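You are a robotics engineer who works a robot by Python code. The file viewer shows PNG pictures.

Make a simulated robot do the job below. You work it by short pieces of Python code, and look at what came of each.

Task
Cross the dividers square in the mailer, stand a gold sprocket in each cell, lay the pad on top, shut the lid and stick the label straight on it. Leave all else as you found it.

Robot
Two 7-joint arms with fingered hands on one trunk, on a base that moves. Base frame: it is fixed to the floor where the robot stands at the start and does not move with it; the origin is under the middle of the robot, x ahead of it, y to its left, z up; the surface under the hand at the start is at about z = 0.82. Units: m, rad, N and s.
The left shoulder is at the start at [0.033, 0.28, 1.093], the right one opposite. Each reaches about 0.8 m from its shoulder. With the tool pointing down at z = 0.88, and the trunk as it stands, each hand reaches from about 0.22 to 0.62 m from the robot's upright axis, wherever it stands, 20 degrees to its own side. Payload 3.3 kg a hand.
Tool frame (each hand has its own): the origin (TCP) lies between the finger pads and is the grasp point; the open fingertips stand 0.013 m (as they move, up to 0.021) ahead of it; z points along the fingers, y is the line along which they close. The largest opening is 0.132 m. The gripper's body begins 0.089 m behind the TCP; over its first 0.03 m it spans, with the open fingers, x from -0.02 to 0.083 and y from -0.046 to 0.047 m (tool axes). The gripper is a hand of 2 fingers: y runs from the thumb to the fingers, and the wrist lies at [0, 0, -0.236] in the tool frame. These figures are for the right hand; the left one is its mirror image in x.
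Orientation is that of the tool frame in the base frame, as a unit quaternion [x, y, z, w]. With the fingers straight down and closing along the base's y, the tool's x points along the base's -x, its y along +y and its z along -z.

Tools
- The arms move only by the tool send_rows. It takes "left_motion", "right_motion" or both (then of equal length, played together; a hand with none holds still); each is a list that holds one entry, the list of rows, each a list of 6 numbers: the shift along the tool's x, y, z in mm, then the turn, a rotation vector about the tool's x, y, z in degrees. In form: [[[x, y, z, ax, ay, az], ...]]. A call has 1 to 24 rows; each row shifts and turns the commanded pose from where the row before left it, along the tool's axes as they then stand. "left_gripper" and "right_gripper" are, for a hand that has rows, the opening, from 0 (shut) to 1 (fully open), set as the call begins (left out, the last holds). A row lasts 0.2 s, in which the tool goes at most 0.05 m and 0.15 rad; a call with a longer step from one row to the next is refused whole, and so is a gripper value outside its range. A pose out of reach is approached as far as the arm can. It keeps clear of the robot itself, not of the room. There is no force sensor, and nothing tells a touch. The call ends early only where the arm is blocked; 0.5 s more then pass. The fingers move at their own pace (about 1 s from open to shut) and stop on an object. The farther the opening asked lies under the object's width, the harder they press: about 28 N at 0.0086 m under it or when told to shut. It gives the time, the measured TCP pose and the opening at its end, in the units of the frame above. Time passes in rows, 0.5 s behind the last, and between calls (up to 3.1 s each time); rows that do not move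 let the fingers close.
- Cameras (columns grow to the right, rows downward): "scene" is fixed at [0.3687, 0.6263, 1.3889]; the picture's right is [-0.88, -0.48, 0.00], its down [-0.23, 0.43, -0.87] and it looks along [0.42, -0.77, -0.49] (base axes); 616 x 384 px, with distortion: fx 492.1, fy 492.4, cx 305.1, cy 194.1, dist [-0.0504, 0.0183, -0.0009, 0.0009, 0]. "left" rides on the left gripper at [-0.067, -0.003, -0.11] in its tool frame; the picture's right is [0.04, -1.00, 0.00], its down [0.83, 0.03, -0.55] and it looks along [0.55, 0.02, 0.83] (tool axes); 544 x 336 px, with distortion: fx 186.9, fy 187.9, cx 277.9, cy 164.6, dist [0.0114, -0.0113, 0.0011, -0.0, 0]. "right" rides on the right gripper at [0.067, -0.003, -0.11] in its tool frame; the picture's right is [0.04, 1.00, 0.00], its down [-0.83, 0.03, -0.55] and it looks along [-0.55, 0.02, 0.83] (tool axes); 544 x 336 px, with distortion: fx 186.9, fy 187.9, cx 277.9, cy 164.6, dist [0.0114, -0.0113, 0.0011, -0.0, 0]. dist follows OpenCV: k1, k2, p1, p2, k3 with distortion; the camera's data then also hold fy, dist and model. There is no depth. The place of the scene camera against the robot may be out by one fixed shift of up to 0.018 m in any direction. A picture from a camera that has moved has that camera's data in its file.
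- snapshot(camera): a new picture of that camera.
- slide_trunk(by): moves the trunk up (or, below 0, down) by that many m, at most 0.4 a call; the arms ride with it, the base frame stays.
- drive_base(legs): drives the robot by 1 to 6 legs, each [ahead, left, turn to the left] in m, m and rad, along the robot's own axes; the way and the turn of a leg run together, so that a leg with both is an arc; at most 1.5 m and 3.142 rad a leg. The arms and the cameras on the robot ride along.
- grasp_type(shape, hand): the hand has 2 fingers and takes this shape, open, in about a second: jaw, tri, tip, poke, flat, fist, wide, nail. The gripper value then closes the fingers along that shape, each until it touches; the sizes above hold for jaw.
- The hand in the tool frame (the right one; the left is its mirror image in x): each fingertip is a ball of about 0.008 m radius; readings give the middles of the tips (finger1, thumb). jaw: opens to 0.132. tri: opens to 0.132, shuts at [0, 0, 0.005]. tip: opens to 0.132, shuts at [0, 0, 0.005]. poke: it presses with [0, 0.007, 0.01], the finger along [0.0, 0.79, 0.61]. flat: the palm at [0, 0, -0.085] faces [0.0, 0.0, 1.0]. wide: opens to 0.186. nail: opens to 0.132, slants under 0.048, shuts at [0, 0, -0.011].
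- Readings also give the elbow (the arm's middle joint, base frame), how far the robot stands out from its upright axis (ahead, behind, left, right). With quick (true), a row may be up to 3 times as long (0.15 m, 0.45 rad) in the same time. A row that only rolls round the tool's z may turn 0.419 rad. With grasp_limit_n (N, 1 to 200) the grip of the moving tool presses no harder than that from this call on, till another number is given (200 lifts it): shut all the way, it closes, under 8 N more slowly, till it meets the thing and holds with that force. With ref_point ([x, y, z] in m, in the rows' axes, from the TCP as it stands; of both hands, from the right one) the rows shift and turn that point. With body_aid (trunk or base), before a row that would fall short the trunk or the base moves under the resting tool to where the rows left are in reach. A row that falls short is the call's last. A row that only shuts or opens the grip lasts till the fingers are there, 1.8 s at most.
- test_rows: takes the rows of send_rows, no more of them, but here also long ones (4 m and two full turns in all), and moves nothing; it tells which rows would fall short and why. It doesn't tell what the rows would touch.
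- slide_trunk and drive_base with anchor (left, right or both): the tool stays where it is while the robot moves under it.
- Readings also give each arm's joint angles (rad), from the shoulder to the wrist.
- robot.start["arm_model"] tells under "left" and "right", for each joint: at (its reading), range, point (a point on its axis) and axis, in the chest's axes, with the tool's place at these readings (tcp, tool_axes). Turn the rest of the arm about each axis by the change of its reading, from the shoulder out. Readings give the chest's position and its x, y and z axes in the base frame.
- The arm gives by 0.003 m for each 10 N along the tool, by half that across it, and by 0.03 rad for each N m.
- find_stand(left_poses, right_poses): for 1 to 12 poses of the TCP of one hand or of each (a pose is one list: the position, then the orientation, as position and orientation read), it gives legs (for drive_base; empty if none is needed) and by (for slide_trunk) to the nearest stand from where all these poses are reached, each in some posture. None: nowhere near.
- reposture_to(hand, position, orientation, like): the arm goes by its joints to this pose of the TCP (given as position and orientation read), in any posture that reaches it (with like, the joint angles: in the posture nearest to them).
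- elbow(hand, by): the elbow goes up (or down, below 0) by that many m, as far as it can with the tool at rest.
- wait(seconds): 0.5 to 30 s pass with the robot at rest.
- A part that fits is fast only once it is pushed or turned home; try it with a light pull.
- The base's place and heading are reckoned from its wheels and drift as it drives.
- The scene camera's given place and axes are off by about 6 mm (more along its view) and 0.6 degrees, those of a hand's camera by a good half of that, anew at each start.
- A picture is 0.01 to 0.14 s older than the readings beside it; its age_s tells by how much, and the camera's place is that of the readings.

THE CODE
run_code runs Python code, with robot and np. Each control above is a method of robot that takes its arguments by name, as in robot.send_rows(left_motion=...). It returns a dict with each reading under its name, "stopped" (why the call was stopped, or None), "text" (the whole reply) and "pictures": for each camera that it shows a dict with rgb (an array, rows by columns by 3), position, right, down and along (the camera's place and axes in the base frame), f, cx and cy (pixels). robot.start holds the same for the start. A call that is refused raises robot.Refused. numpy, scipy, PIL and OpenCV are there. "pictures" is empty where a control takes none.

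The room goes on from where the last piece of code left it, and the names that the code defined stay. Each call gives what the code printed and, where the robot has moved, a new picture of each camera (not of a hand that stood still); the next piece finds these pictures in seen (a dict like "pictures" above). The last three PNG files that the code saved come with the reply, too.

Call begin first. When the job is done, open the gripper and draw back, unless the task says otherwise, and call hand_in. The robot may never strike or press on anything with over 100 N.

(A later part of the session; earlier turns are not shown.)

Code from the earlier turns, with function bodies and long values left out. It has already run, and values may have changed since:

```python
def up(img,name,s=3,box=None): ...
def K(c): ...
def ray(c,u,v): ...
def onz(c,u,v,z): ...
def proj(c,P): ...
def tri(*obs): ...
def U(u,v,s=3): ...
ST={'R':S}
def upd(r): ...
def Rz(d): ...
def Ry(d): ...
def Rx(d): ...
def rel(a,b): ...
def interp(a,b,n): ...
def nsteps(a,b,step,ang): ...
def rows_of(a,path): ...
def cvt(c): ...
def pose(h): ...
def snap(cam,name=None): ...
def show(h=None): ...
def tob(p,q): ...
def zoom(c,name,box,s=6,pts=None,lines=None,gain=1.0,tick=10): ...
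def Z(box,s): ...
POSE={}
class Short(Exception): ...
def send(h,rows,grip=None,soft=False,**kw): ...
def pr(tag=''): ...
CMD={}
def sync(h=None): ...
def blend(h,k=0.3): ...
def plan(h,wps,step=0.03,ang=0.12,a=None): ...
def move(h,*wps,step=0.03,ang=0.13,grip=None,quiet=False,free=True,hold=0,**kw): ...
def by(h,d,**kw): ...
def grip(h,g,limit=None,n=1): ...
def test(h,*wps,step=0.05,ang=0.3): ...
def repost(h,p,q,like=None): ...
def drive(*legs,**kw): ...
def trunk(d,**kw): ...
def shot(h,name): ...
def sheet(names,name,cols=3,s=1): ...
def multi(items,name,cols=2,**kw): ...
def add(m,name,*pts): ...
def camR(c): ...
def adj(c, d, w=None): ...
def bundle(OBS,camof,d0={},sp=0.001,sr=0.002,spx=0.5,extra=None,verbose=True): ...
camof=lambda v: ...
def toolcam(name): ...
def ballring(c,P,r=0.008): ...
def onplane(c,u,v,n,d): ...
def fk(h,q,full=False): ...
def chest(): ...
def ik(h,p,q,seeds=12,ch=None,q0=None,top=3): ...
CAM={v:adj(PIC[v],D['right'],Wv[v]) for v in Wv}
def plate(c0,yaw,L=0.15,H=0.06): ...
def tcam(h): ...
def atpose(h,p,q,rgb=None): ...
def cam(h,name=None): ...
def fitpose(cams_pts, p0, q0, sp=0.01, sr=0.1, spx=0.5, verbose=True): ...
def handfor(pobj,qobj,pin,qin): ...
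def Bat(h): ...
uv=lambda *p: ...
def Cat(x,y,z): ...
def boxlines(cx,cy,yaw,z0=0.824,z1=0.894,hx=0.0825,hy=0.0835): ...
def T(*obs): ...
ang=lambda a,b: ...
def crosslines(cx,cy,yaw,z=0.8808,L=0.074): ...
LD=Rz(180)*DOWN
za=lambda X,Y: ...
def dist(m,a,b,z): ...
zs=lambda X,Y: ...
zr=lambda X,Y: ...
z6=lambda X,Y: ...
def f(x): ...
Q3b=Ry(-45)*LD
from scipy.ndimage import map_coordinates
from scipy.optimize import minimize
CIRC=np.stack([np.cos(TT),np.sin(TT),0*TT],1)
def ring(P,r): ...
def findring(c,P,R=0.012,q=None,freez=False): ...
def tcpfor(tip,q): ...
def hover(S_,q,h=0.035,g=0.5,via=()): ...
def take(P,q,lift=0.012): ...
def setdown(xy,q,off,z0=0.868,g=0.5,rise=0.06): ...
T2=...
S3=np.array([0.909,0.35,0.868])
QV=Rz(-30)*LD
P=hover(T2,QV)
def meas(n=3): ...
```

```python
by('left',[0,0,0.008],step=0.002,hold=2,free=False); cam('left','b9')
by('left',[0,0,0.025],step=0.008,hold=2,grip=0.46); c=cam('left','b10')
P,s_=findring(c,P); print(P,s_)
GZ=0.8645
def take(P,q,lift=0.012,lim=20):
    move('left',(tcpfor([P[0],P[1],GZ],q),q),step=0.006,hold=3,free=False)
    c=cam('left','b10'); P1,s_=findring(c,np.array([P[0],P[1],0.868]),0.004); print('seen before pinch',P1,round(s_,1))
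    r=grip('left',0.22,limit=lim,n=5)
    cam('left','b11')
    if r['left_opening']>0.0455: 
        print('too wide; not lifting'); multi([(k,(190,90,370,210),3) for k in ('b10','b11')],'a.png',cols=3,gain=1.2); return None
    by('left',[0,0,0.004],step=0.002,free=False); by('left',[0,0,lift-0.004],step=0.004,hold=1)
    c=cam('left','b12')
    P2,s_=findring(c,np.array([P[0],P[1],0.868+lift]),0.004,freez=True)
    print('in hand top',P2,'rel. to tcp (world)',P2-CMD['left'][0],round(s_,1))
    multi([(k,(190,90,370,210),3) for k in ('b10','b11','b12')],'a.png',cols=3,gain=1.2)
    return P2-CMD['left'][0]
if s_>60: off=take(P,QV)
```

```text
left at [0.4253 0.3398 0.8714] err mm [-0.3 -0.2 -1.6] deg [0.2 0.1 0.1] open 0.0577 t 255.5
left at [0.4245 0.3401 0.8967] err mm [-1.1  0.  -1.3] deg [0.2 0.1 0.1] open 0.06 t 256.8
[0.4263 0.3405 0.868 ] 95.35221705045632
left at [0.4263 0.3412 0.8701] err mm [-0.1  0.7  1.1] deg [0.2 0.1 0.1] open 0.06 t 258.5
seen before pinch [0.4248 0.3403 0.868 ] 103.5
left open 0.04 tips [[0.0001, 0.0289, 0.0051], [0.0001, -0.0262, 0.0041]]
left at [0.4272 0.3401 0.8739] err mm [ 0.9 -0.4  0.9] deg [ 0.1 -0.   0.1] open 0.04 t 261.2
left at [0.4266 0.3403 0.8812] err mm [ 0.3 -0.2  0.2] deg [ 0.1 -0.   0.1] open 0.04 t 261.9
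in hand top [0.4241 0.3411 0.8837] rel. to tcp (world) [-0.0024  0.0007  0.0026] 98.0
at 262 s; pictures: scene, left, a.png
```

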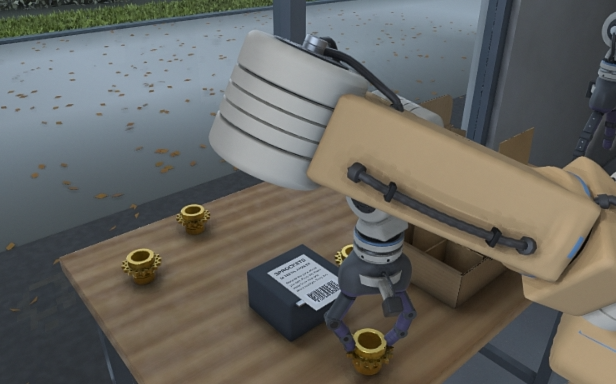

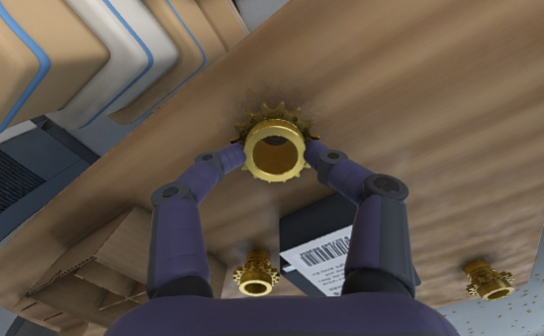

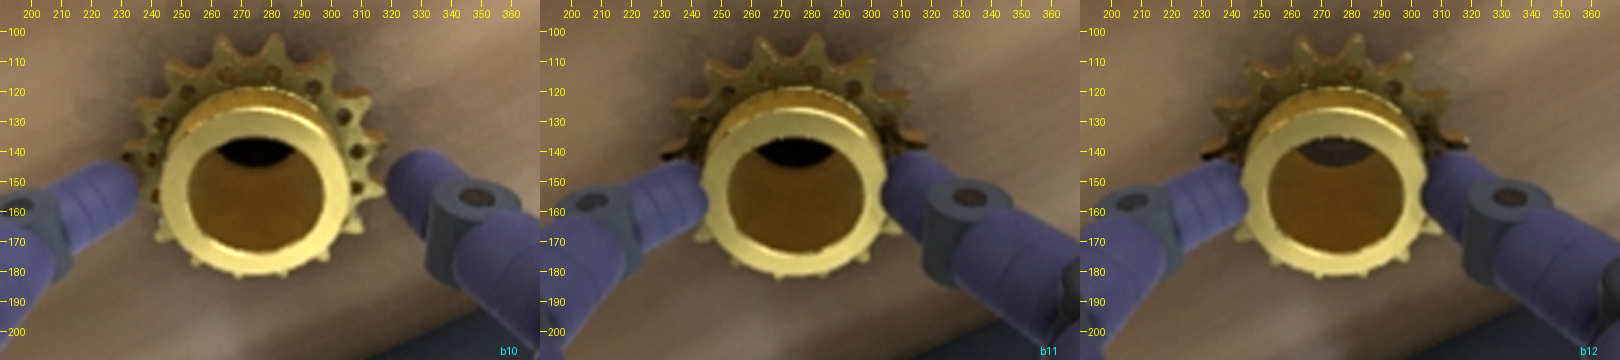

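```python
BOX=dict(c=np.array([0.5098,0.0443]),yaw=1.07); CR=dict(c=np.array([0.5112,0.046]),yaw=0.6)
def model_lines():
    return boxlines(*BOX['c'],BOX['yaw'],z0=0.819,z1=0.889,hx=0.0833,hy=0.0837)[1:]+crosslines(*CR['c'],CR['yaw'],z=0.877)
def cell(sx,sy,d=0.0395): return np.append(CR['c'],0)+Rz(BOX['yaw']).apply([sx*d,sy*d,0])
QD=Rz(-44)*LD
offD=np.array([-0.0008,0.0003,0])
c_=cell(-1,1); print(c_)
tgt=c_-offD
if test('left',([0.43,0.33,0.96],QD),([tgt[0],tgt[1],0.96],QD),([tgt[0],tgt[1],0.872],QD)):
    move('left',([0.426,0.335,0.96],QD),step=0.015)
    move('left',([0.44,0.20,0.96],QD),([tgt[0],tgt[1],0.96],QD),([tgt[0],tgt[1],0.94],QD),step=0.02,hold=2)
    c=cam('left','b13'); P2,s_=findring(c,CMD['left'][0]+[0,0,-0.001],0.004); print(P2,s_)
    zoom(c,'a.png',(130,20,430,260),5,lines=model_lines()+[ring(P2,0.022),ring(c_+[0,0,0.877],0.0345)],gain=1.7); show('left')
```

```text
[0.471  0.0848 0.    ]
every row is in reach
left at [0.427  0.335  0.9594] err mm [ 1.   0.  -0.6] deg [-0.1 -0.1  0. ] open 0.04 t 263.7
left at [0.4726 0.0811 0.9414] err mm [ 0.8 -3.4  1.4] deg [-0.  -0.   0.1] open 0.0397 t 267.7
[0.4718 0.0819 0.9394] 70.34011567866962
left p [0.4726 0.0811 0.9414] z [ 0. -0. -1.] y [-0.693 -0.721  0.   ] open 0.0397 q [ 2.22 -0.06 -1.92  1.78 -1.06  0.52  1.11] elb [0.42 0.28 1.31]
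 chest [0.1594 0.0442 1.1529] base [0.1551, -0.0125, -0.383] trunk [-0.434, 0.326]
at 268 s; pictures: scene, left, a.png
```

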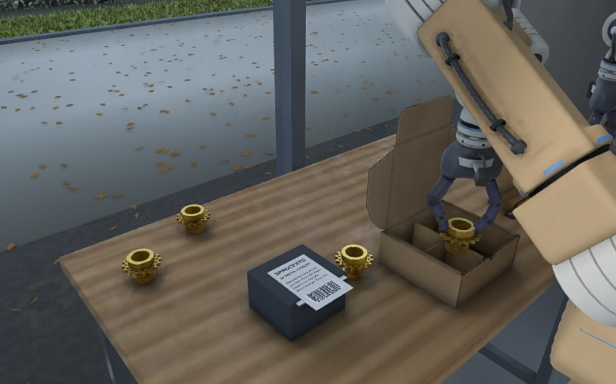

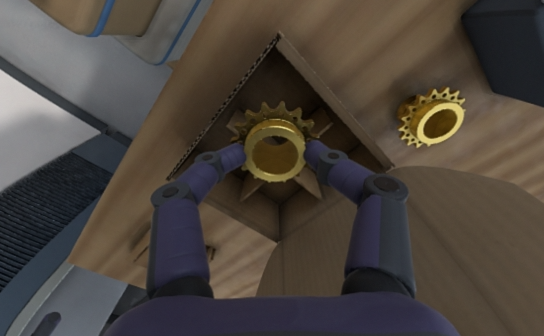

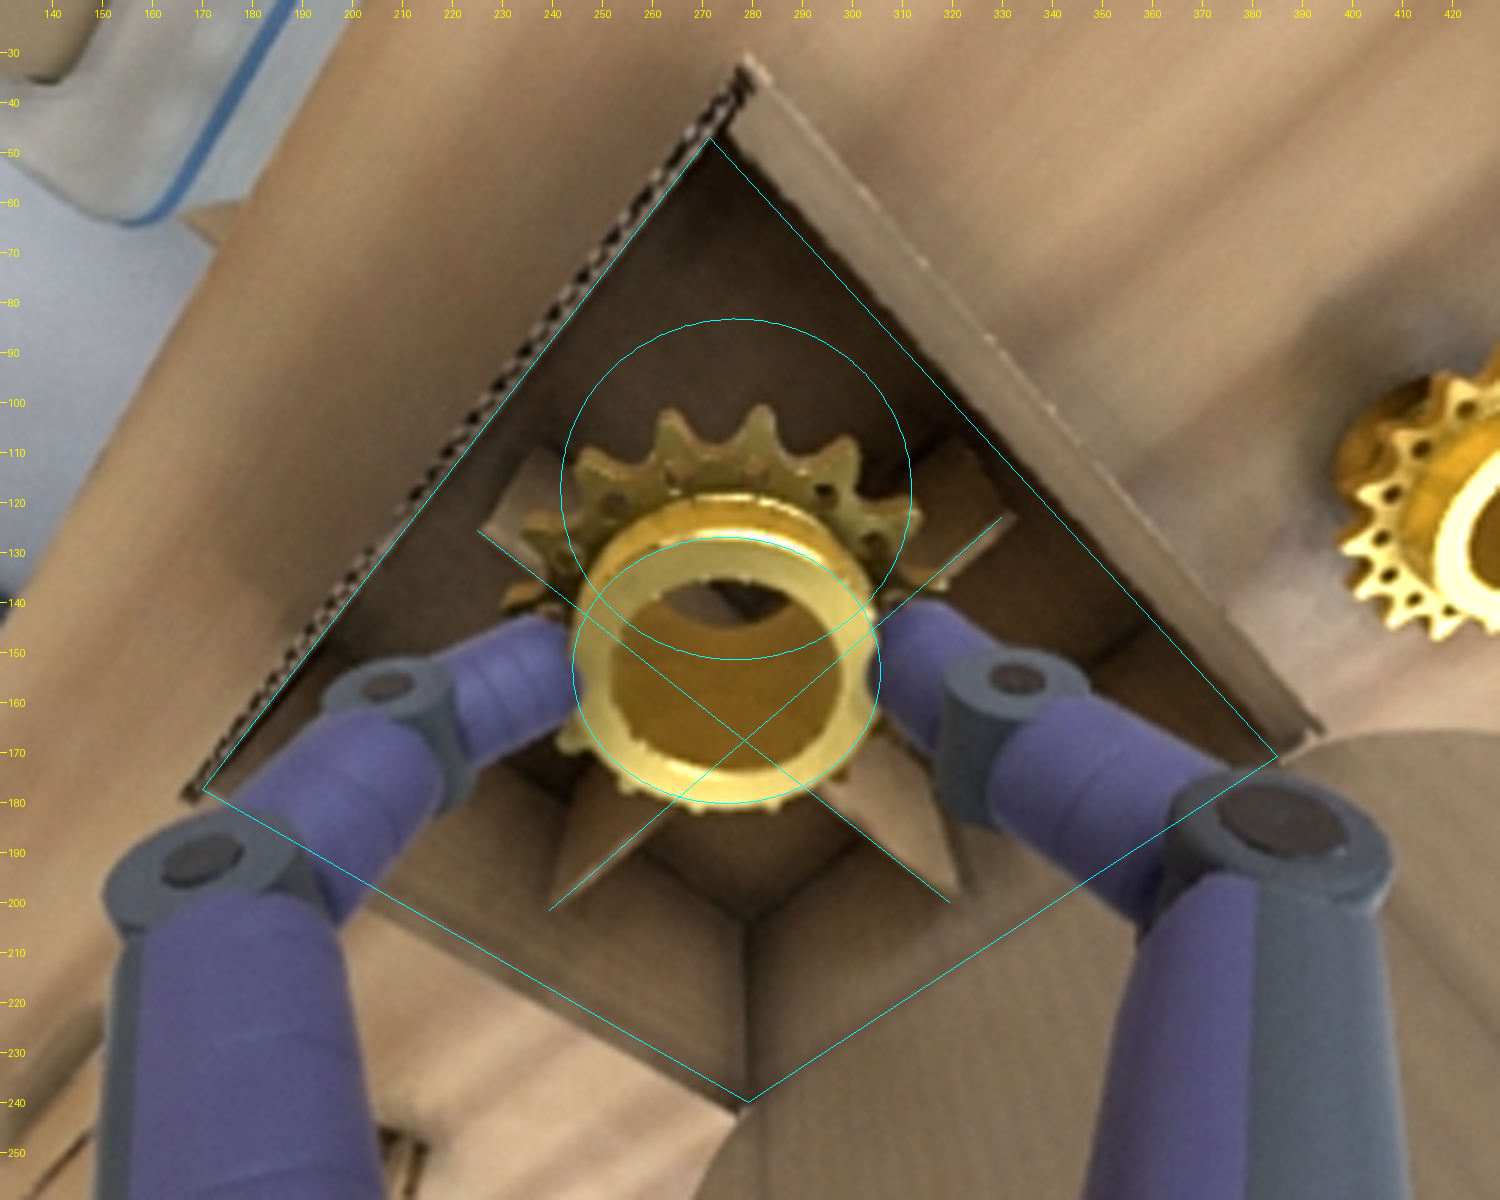

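```python
def look_cell(c_,name='b13'):
    c=cam('left',name); P2,s_=findring(c,CMD['left'][0]+[0,0,-0.001],0.004); print('ring',P2,round(s_),'target',c_)
    zoom(c,'a.png',(150,30,410,250),5,lines=model_lines()+[ring(P2,0.022),ring(c_+[0,0,0.877],0.0345)],gain=1.7)
    return P2
by('left',[0,0.0035,0]); move('left',([*CMD['left'][0][:2],0.903],QD),step=0.008,hold=3)
look_cell(c_)
```

```text
left at [0.4716 0.0858 0.9409] err mm [-0.4 -1.2  0.5] deg [-0.  -0.  -0.1] open 0.0397 t 268.3
left at [0.4713 0.0861 0.9015] err mm [-0.6 -0.5 -1.5] deg [ 0.2 -0.  -0.1] open 0.0397 t 269.9
ring [0.4702 0.0863 0.9015] 60 target [0.471  0.0848 0.    ]
at 270 s; pictures: scene, left, a.png
```

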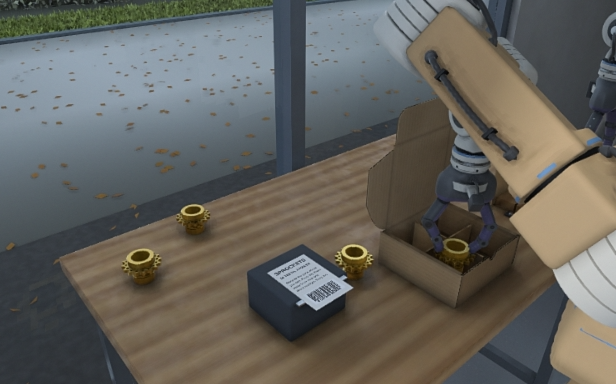

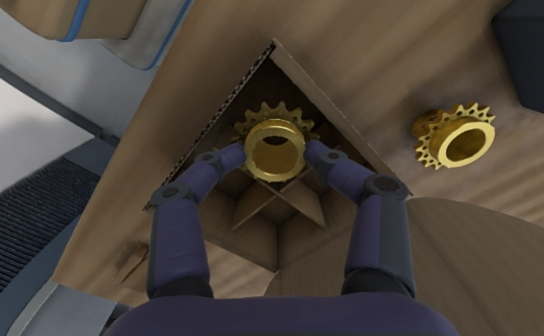

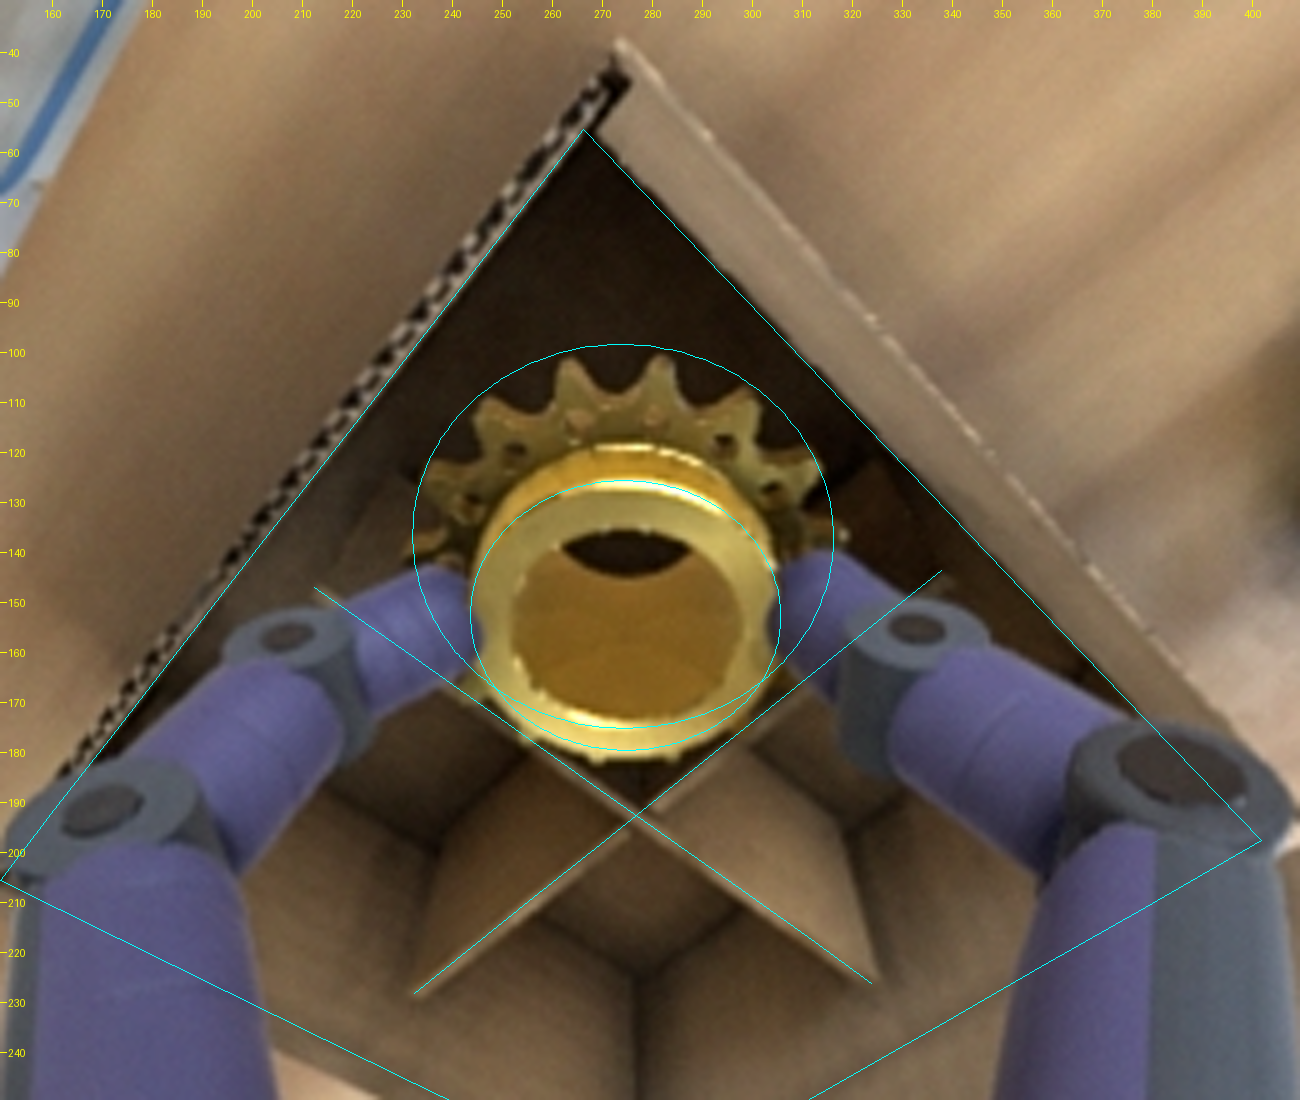

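```python
def drop_in(c_,q,d=(0,0)):
    p=CMD['left'][0]+[d[0],d[1],0]
    move('left',([p[0],p[1],0.882],q),step=0.005,free=False)
    move('left',([p[0],p[1],0.8725],q),step=0.003,hold=2,free=False)
    cam('left','b14')
    grip('left',0.375,n=3); cam('left','b15')
    by('left',[0,0,0.015],step=0.004,free=False); by('left',[0,0,0.05],step=0.012,hold=2)
    c=cam('left','b16'); P2,s_=findring(c,c_+[0,0,0.871],0.006); print('stands',P2,round(s_),'target',c_)
    multi([(k,(170,50,390,250),3.5) for k in ('b14','b15')],'b.png',gain=1.7)
    zoom(c,'a.png',(150,20,410,250),5,lines=model_lines()+[ring(P2,0.022)],gain=1.7)
    return P2
FL=drop_in(c_,QD,(0.0007,-0.0007))
```

```text
left at [0.4706 0.0861 0.8812] err mm [-1.8  0.4 -0.8] deg [0.  0.1 0.2] open 0.0397 t 271.4
left at [0.4725 0.0877 0.8725] err mm [0. 2. 0.] deg [ 0.1  0.1 -0.1] open 0.0397 t 272.7
left open 0.0491 tips [[0.0006, 0.0341, 0.0049], [0.0002, -0.0309, 0.005]]
left at [0.4704 0.0873 0.8865] err mm [-2.   1.6 -1. ] deg [0.  0.  0.1] open 0.0505 t 275.2
left at [0.4732 0.0864 0.9394] err mm [0.8 0.7 1.9] deg [-0.  -0.1  0.1] open 0.0505 t 276.7
stands [0.4712 0.0853 0.871 ] 49 target [0.471  0.0848 0.    ]
at 277 s; pictures: scene, left, b.png, a.png
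```

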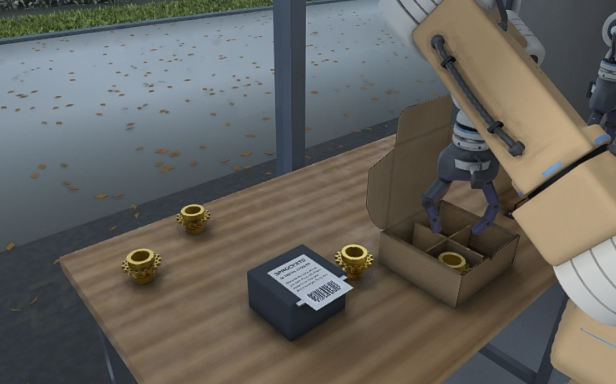

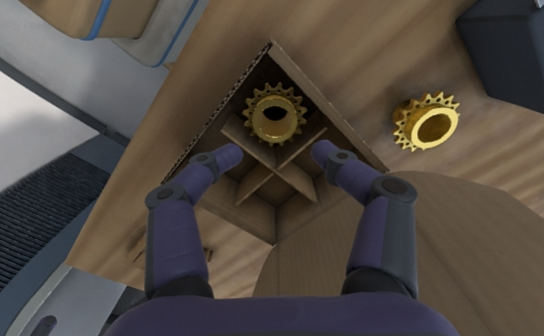

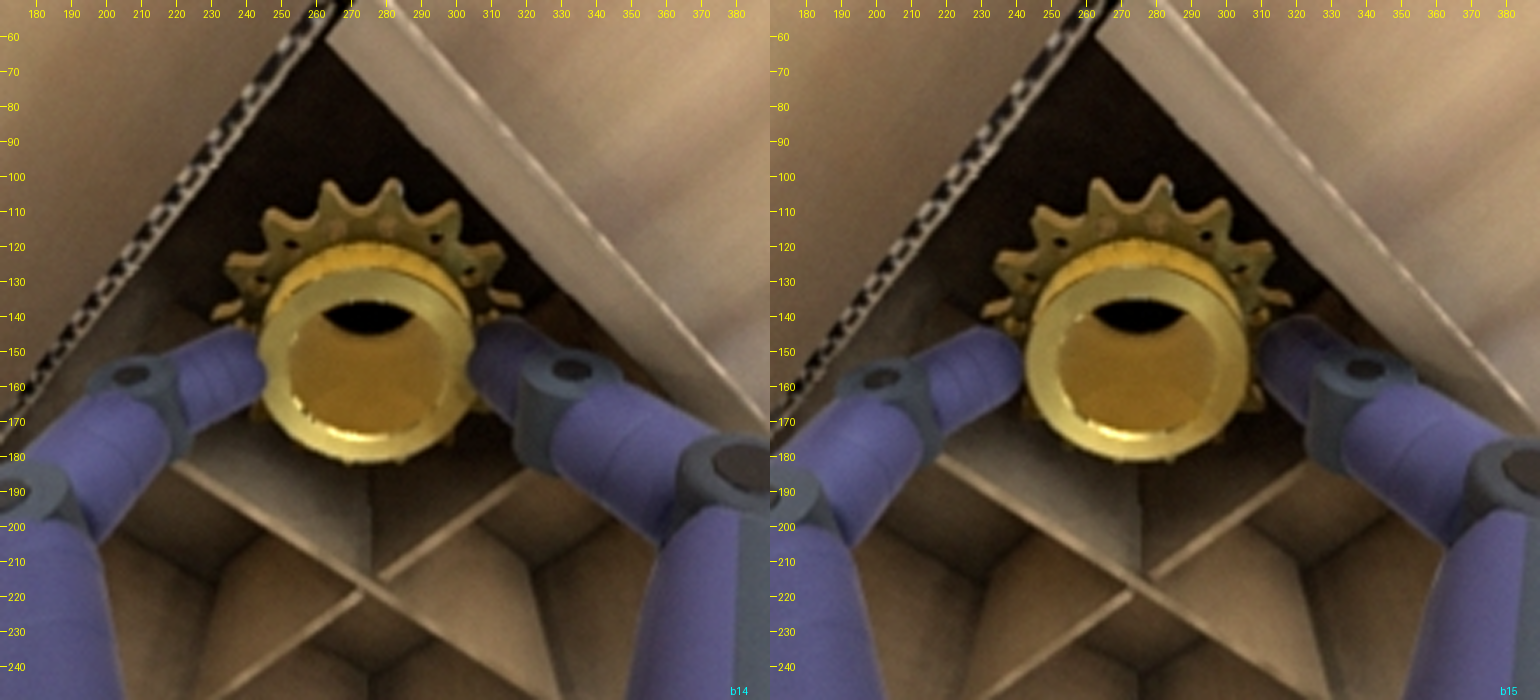

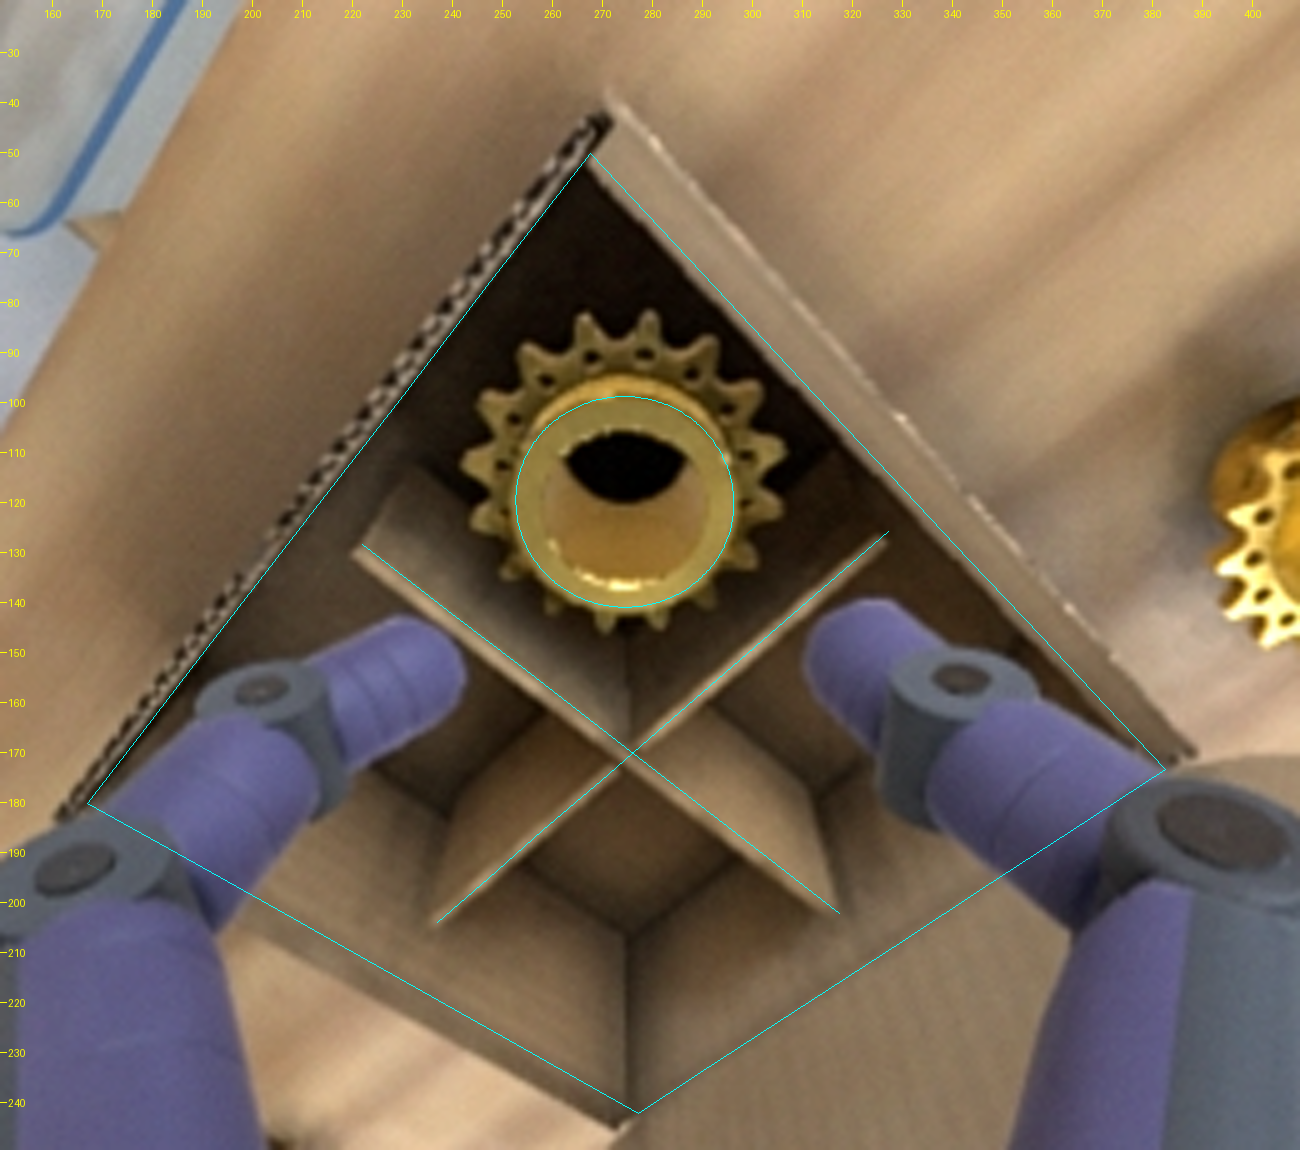

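```python
move('left',([0.46,0.12,1.0],QD),([0.52,0.36,1.02],LD),grip=0.47)
drive([0.04,0,0])
P=hover(S3,Q3b,g=0.47,via=[([0.70,0.35,1.0],Ry(-30)*LD),([0.84,0.35,0.97],Q3b)]); show('left')
```

```text
left at [0.5218 0.3601 1.0167] err mm [ 1.8  0.1 -3.3] deg [-0.3  0.2 -0.1] open 0.0615 t 280.3
left p [0.5635 0.3598 1.0162] z [-0.005 -0.005 -1.   ] y [-0.002 -1.     0.005] open 0.0615 q [ 2.52  0.64 -2.26  1.87 -1.3   0.64  1.07] elb [0.38 0.48 1.33]
right p [ 0.4631 -0.2804  0.9898] z [-0.002 -0.    -1.   ] y [ 0.002  1.    -0.   ] open 0.1318 q [ 2.48  0.96 -1.96  2.39 -1.46  0.57  1.37] elb [ 0.35 -0.46  1.29]
 chest [0.2015 0.0465 1.1526] base [0.1898, -0.0231, -0.382] trunk [-0.435, 0.326]
left at [0.8921 0.3493 0.9069] err mm [-1.4 -0.7  4.3] deg [ 0.2 -0.1 -0.2] open 0.0615 t 284.8
found [0.9082 0.3486 0.868 ] 109.9
left p [0.8921 0.3493 0.9069] z [ 0.708  0.001 -0.706] y [-0.003 -1.    -0.004] open 0.0615 q [ 1.76  0.41 -2.13  0.99 -0.59 -0.11  0.7 ] elb [0.49 0.42 1.18]
 chest [0.2011 0.0464 1.1528] base [0.1896, -0.023, -0.382] trunk [-0.435, 0.326]
at 285 s; pictures: scene, right, left, a.png
```

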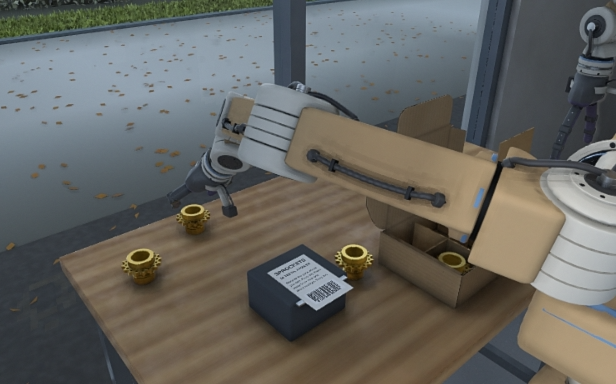

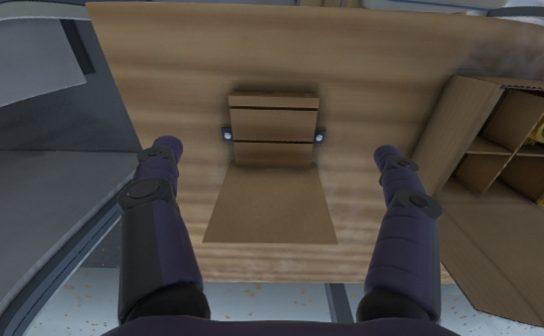

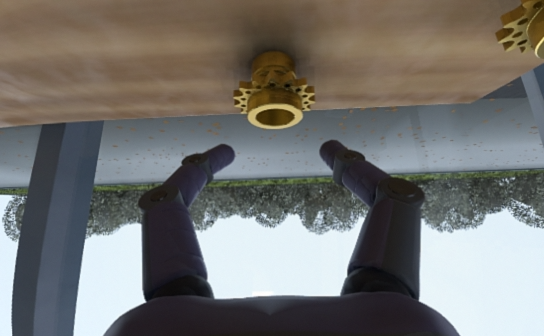

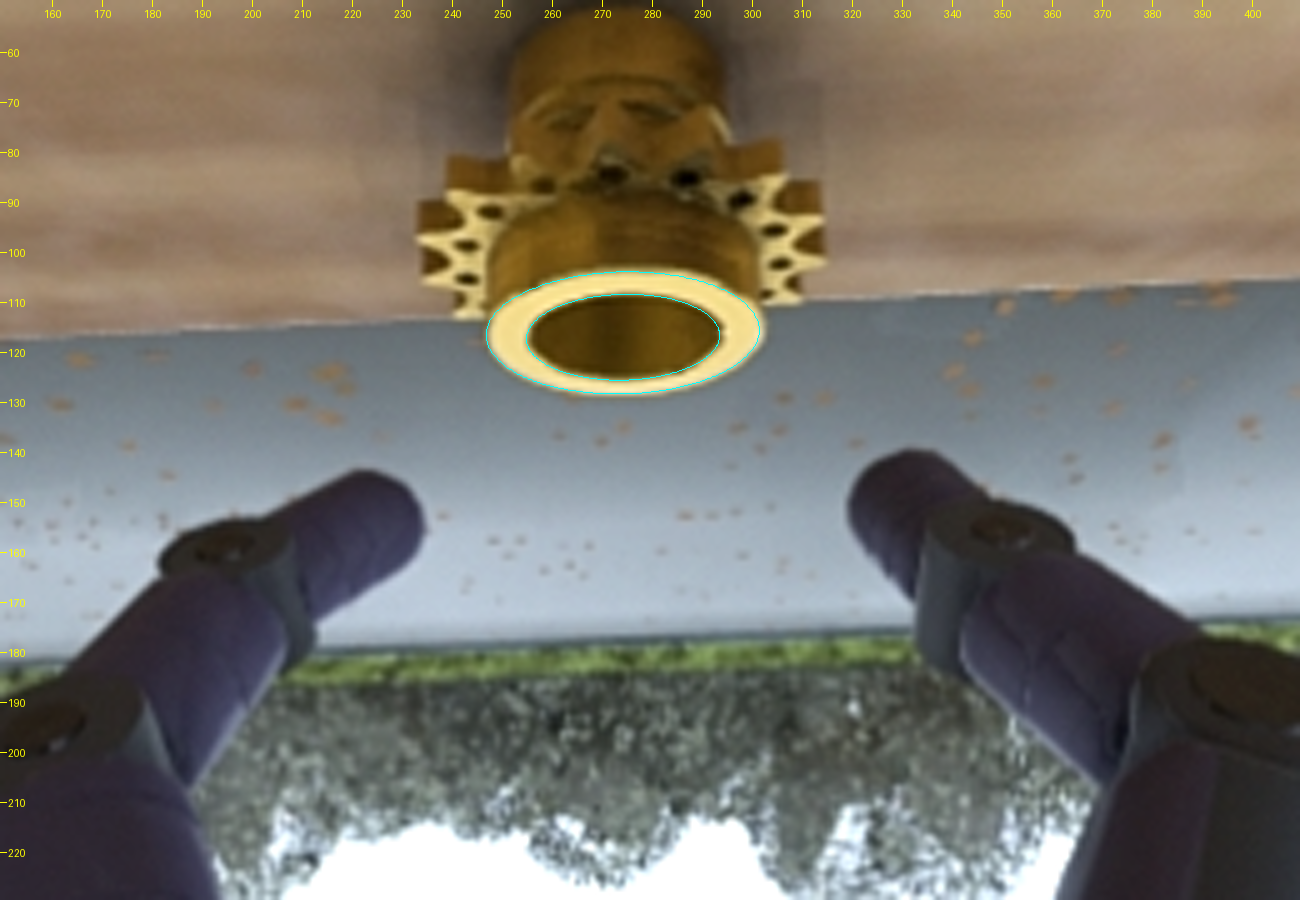

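```python
def findring(c,P,R=0.012,q=None,freez=False,k=1.025):
    g=c['rgb'].astype(float); g=(g[...,0]+g[...,1])/2
    C=CIRC if q is None else q.apply(CIRC); ax=np.eye(3) if q is None else q.as_matrix()
    def samp(Q,r):
        uv=proj(c,Q+r*k*C); return map_coordinates(g,[uv[:,1],uv[:,0]],order=1,mode='nearest')
    def score(d,w=0.0015):
        Q=P+ax@np.array([d[0],d[1],d[2] if len(d)>2 else 0])
        return np.mean(np.clip(samp(Q,0.016+w)-samp(Q,0.016-w),-30,120))+0.7*np.mean(np.clip(samp(Q,0.0225-w)-samp(Q,0.0225+w),-30,120))
    G=np.arange(-R,R+1e-6,0.0015); Zs=(-0.003,0,0.003) if freez else (0,)
    best=max(((score((a,b,z)),a,b,z) for a in G for b in G for z in Zs))
    x0=np.array(best[1:4] if freez else best[1:3])*1000
    for w in (0.0015,0.0007):
        s=minimize(lambda x:-score(x/1000,w),x0,method='Nelder-Mead',options=dict(initial_simplex=np.vstack([x0,x0+np.eye(len(x0))]),xatol=0.02)); x0=s.x
    d=np.zeros(3); d[:len(x0)]=s.x/1000
    return P+ax@d,-s.fun
def relring(name):
    c=CAM[name]; h,p,q=POSE[name][:3]; tip=p+q.apply([0,0,0.0045])
    P1,s_=findring(c,tip+[0,0,0.0035],0.006,freez=True); return P1-tip,s_
for k in ('b10','b11','b12','b14','b21','b22'): 
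    d,s_=relring(k); print(k,(d*1000).round(1),round(s_))
move('left',(tcpfor([P[0],P[1],GZ+0.002],Q3b),Q3b),step=0.006,hold=3)
c=cam('left','b17'); d,s_=relring('b17'); print((d*1000).round(1),s_)
tip=POSE['b17'][1]+POSE['b17'][2].apply([0,0,0.0045])
zoom(c,'a.png',(215,90,335,185),10,lines=[ring(tip+d,0.0164),ring(tip+d,0.023)],gain=1.4);
```

```text
b10 [-0.2 -0.9  2.4] 123
b11 [-0.3 -1.   2.8] 103
b12 [-0.3 -0.9  2.7] 103
b14 [ 0.4 -2.1  0.7] 43
b21 [ 1.4 -0.7  2.3] 118
b22 [2.  0.2 3.9] 117
left at [0.9055 0.3493 0.8683] err mm [ 0.5  0.7 -1.4] deg [ 0.2 -0.1 -0.2] open 0.0615 t 287.7
[4.4 0.6 0.5] 59.97203911170813
at 288 s; pictures: scene, left, a.png
```

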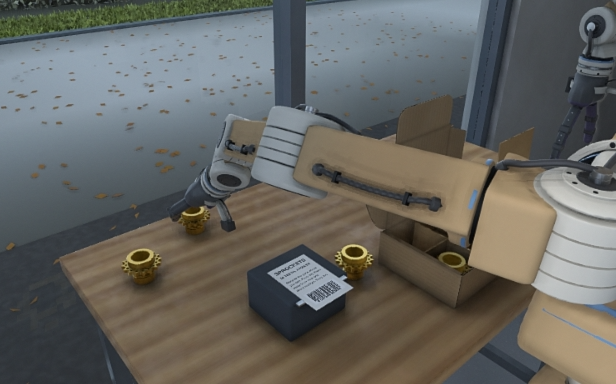

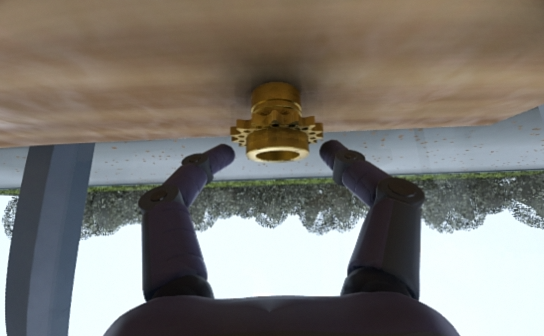

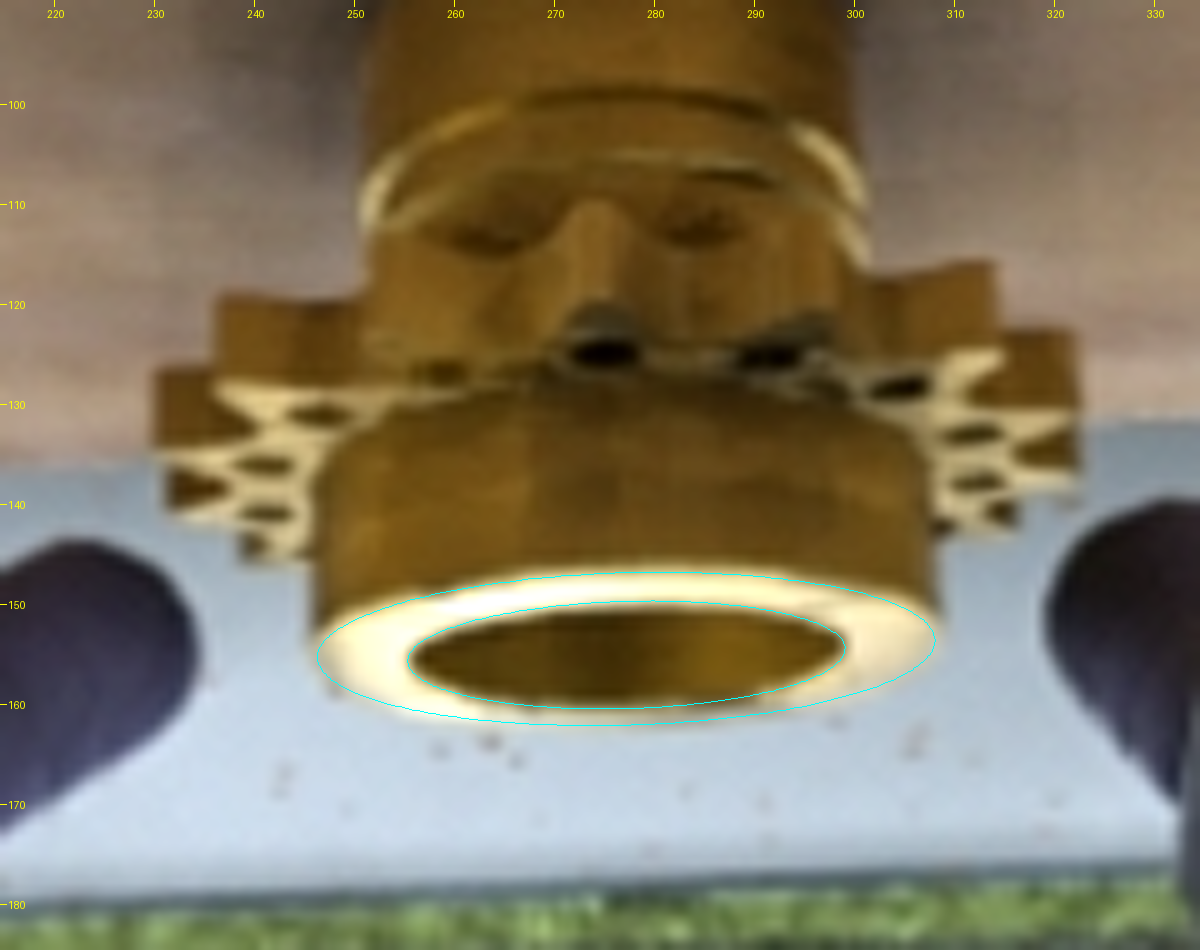

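```python
def pinch(lim=20,lift=0.012):
    cam('left','b10'); d,s_=relring('b10'); print('before',(d*1000).round(1),round(s_))
    r=grip('left',0.22,limit=lim,n=5)
    cam('left','b11'); d,s_=relring('b11'); print('pinched',(d*1000).round(1),round(s_))
    if not 0.036<r['left_opening']<0.0445:
        print('bad seat; not lifting'); multi([(k,(190,90,370,210),3) for k in ('b10','b11')],'a.png',cols=3,gain=1.4); return None
    by('left',[0,0,0.004],step=0.002,free=False); by('left',[0,0,lift-0.004],step=0.004,hold=1)
    cam('left','b12'); d,s_=relring('b12'); print('lifted',(d*1000).round(1),round(s_))
    multi([(k,(190,90,370,210),3) for k in ('b10','b11','b12')],'a.png',cols=3,gain=1.4)
    return d+CMD['left'][1].apply([0,0,0.0045])
by('left',[0.0022,0,-0.0016],hold=2,free=False); zpick=CMD['left'][0][2]
off=pinch()
```

```text
left at [0.907  0.3492 0.8692] err mm [-0.4  0.4  1.5] deg [ 0.2 -0.1 -0.1] open 0.0615 t 288.4
before [2.4 0.4 1.7] 63
left open 0.0468 tips [[0.0004, 0.034, 0.0054], [0.0, -0.0316, 0.0037]]
pinched [2.8 1.1 1.8] 66
bad seat; not lifting
at 290 s; pictures: scene, left, a.png
```

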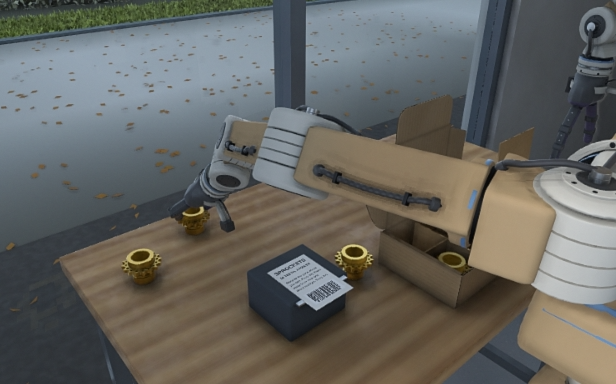

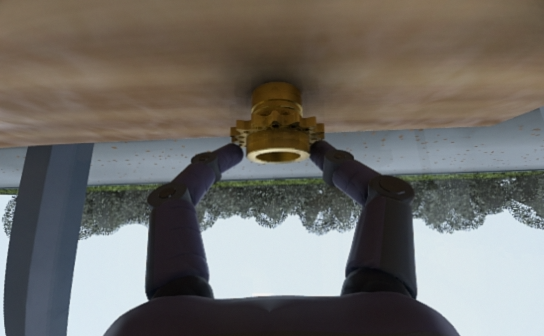

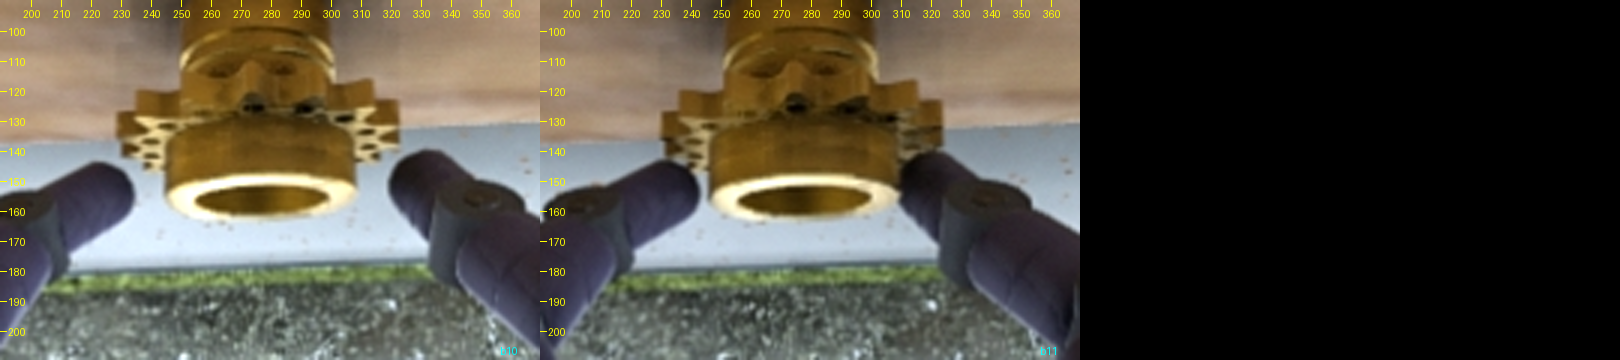

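```python
def servo(target=np.array([0.0,0,0.0022]),n=2,tol=0.0009):
    for i in range(n):
        cam('left','b10'); d,s_=relring('b10'); e=d-target; print('servo',(d*1000).round(1),round(s_))
        if np.abs(e).max()<tol or s_<35: break
        by('left',np.clip(e,-0.004,0.004),hold=2,free=False,quiet=True)
grip('left',0.47,n=3)
p,q=CMD['left']; tip=p+q.apply([0,0,0.0045])+[0.0015,0,0]
by('left',[0,0,0.012],step=0.005)
q=Rz(32)*Ry(-47)*LD
if test('left',(tcpfor(tip+[0,0,0.012],q),q),(tcpfor(tip,q),q)):
    move('left',(tcpfor(tip+[0,0,0.012],q),q),ang=0.08,hold=2); move('left',(tcpfor(tip+[0,0,0.002],q),q),step=0.004,hold=3); show('left')
    servo(n=3); zpick=CMD['left'][0][2]; off=pinch(); Q3c=q
```

```text
left open 0.0625 tips [[-0.0003, 0.0396, 0.0051], [0.0001, -0.04, 0.0045]]
left at [0.9075 0.3494 0.8804] err mm [0.1 0.6 0.7] deg [ 0.2 -0.1 -0.1] open 0.0622 t 292.5
every row is in reach
left at [0.9082 0.3469 0.8801] err mm [-1.1 -0.2  0.5] deg [-0.3  0.   0.2] open 0.0621 t 296.9
left at [0.9104 0.3472 0.8707] err mm [1.2 0.2 1.1] deg [-0.2 -0.1  0.4] open 0.0621 t 298.2
left p [0.9104 0.3472 0.8707] z [ 0.619  0.389 -0.682] y [ 0.535 -0.845  0.004] open 0.0621 q [ 1.29  0.03 -0.84  0.39 -0.18 -0.99 -0.31] elb [0.5  0.32 1.08]
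 chest [0.2012 0.0448 1.1508] base [0.1896, -0.023, -0.382] trunk [-0.435, 0.326]
servo [-2.1  2.5 -0. ] 57
servo [ 1.9 -0.3  3.1] 47
servo [-0.   0.1  2.4] 49
before [0.3 0.3 2.3] 51
left open 0.0459 tips [[-0.0005, 0.0324, 0.0057], [0.0, -0.0309, 0.0044]]
pinched [-2.5 -0.1  2.9] 57
bad seat; not lifting
at 301 s; pictures: scene, left, a.png
```

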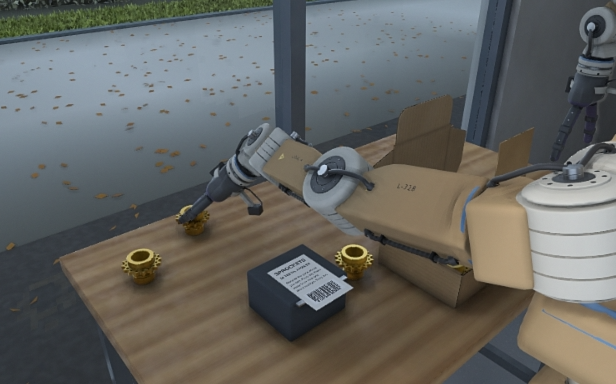

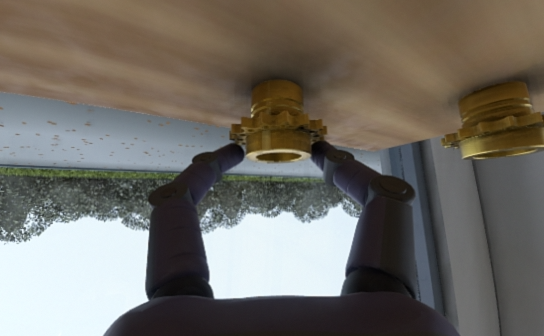

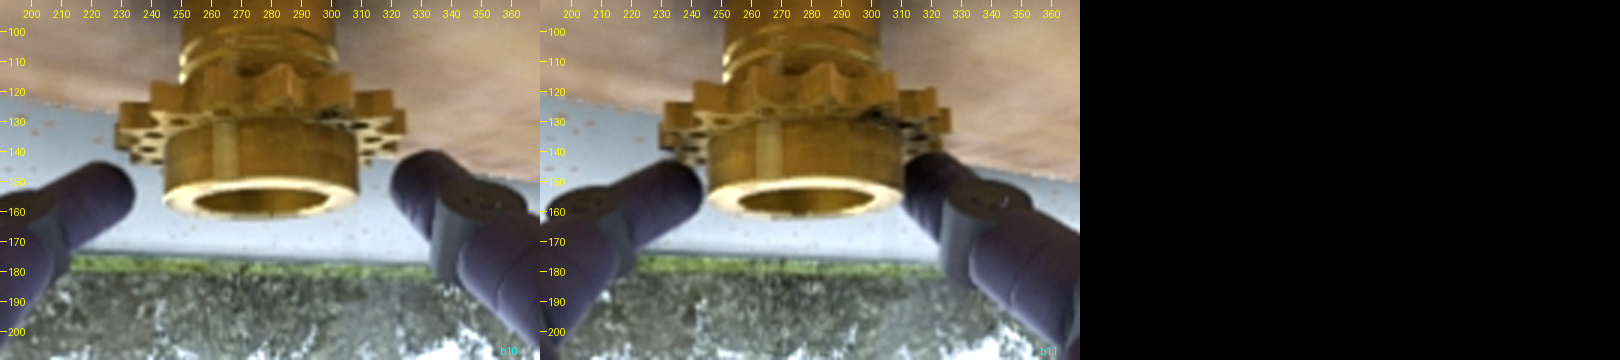

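```python
grip('left',0.45,n=3)
by('left',[0,0,0.004],free=False,quiet=True); by('left',[-0.001,-0.0005,-0.0024],hold=2,free=False)
zpick=CMD['left'][0][2]; off=pinch()
s=cam('scene','s5'); zoom(s,'b.png',(160,190,230,245),12,gain=1.4)
multi([(k,(225,115,335,175),7) for k in ('b11','b12','b14','b21')],'c.png',gain=1.6);
```

```text
left open 0.0605 tips [[-0.0002, 0.0387, 0.0048], [-0.0009, -0.0394, 0.0035]]
left at [0.908  0.3493 0.8692] err mm [-0.4  0.5 -1. ] deg [-0.2  0.1  0.1] open 0.0606 t 304.0
before [-1.6  2.   0.1] 52
left open 0.0412 tips [[-0.0002, 0.0283, 0.0053], [-0.0005, -0.0292, 0.004]]
pinched [1.  0.8 0.1] 62
left at [0.9087 0.349  0.8716] err mm [ 0.2  0.2 -2.6] deg [-0.2  0.1  0.1] open 0.0412 t 306.5
left at [0.9058 0.3483 0.8821] err mm [-2.6 -0.5 -0.1] deg [-0.2  0.1  0.1] open 0.0412 t 307.5
lifted [-0.3 -0.   0.3] 67
at 308 s; pictures: scene, left, a.png, b.png, c.png
```

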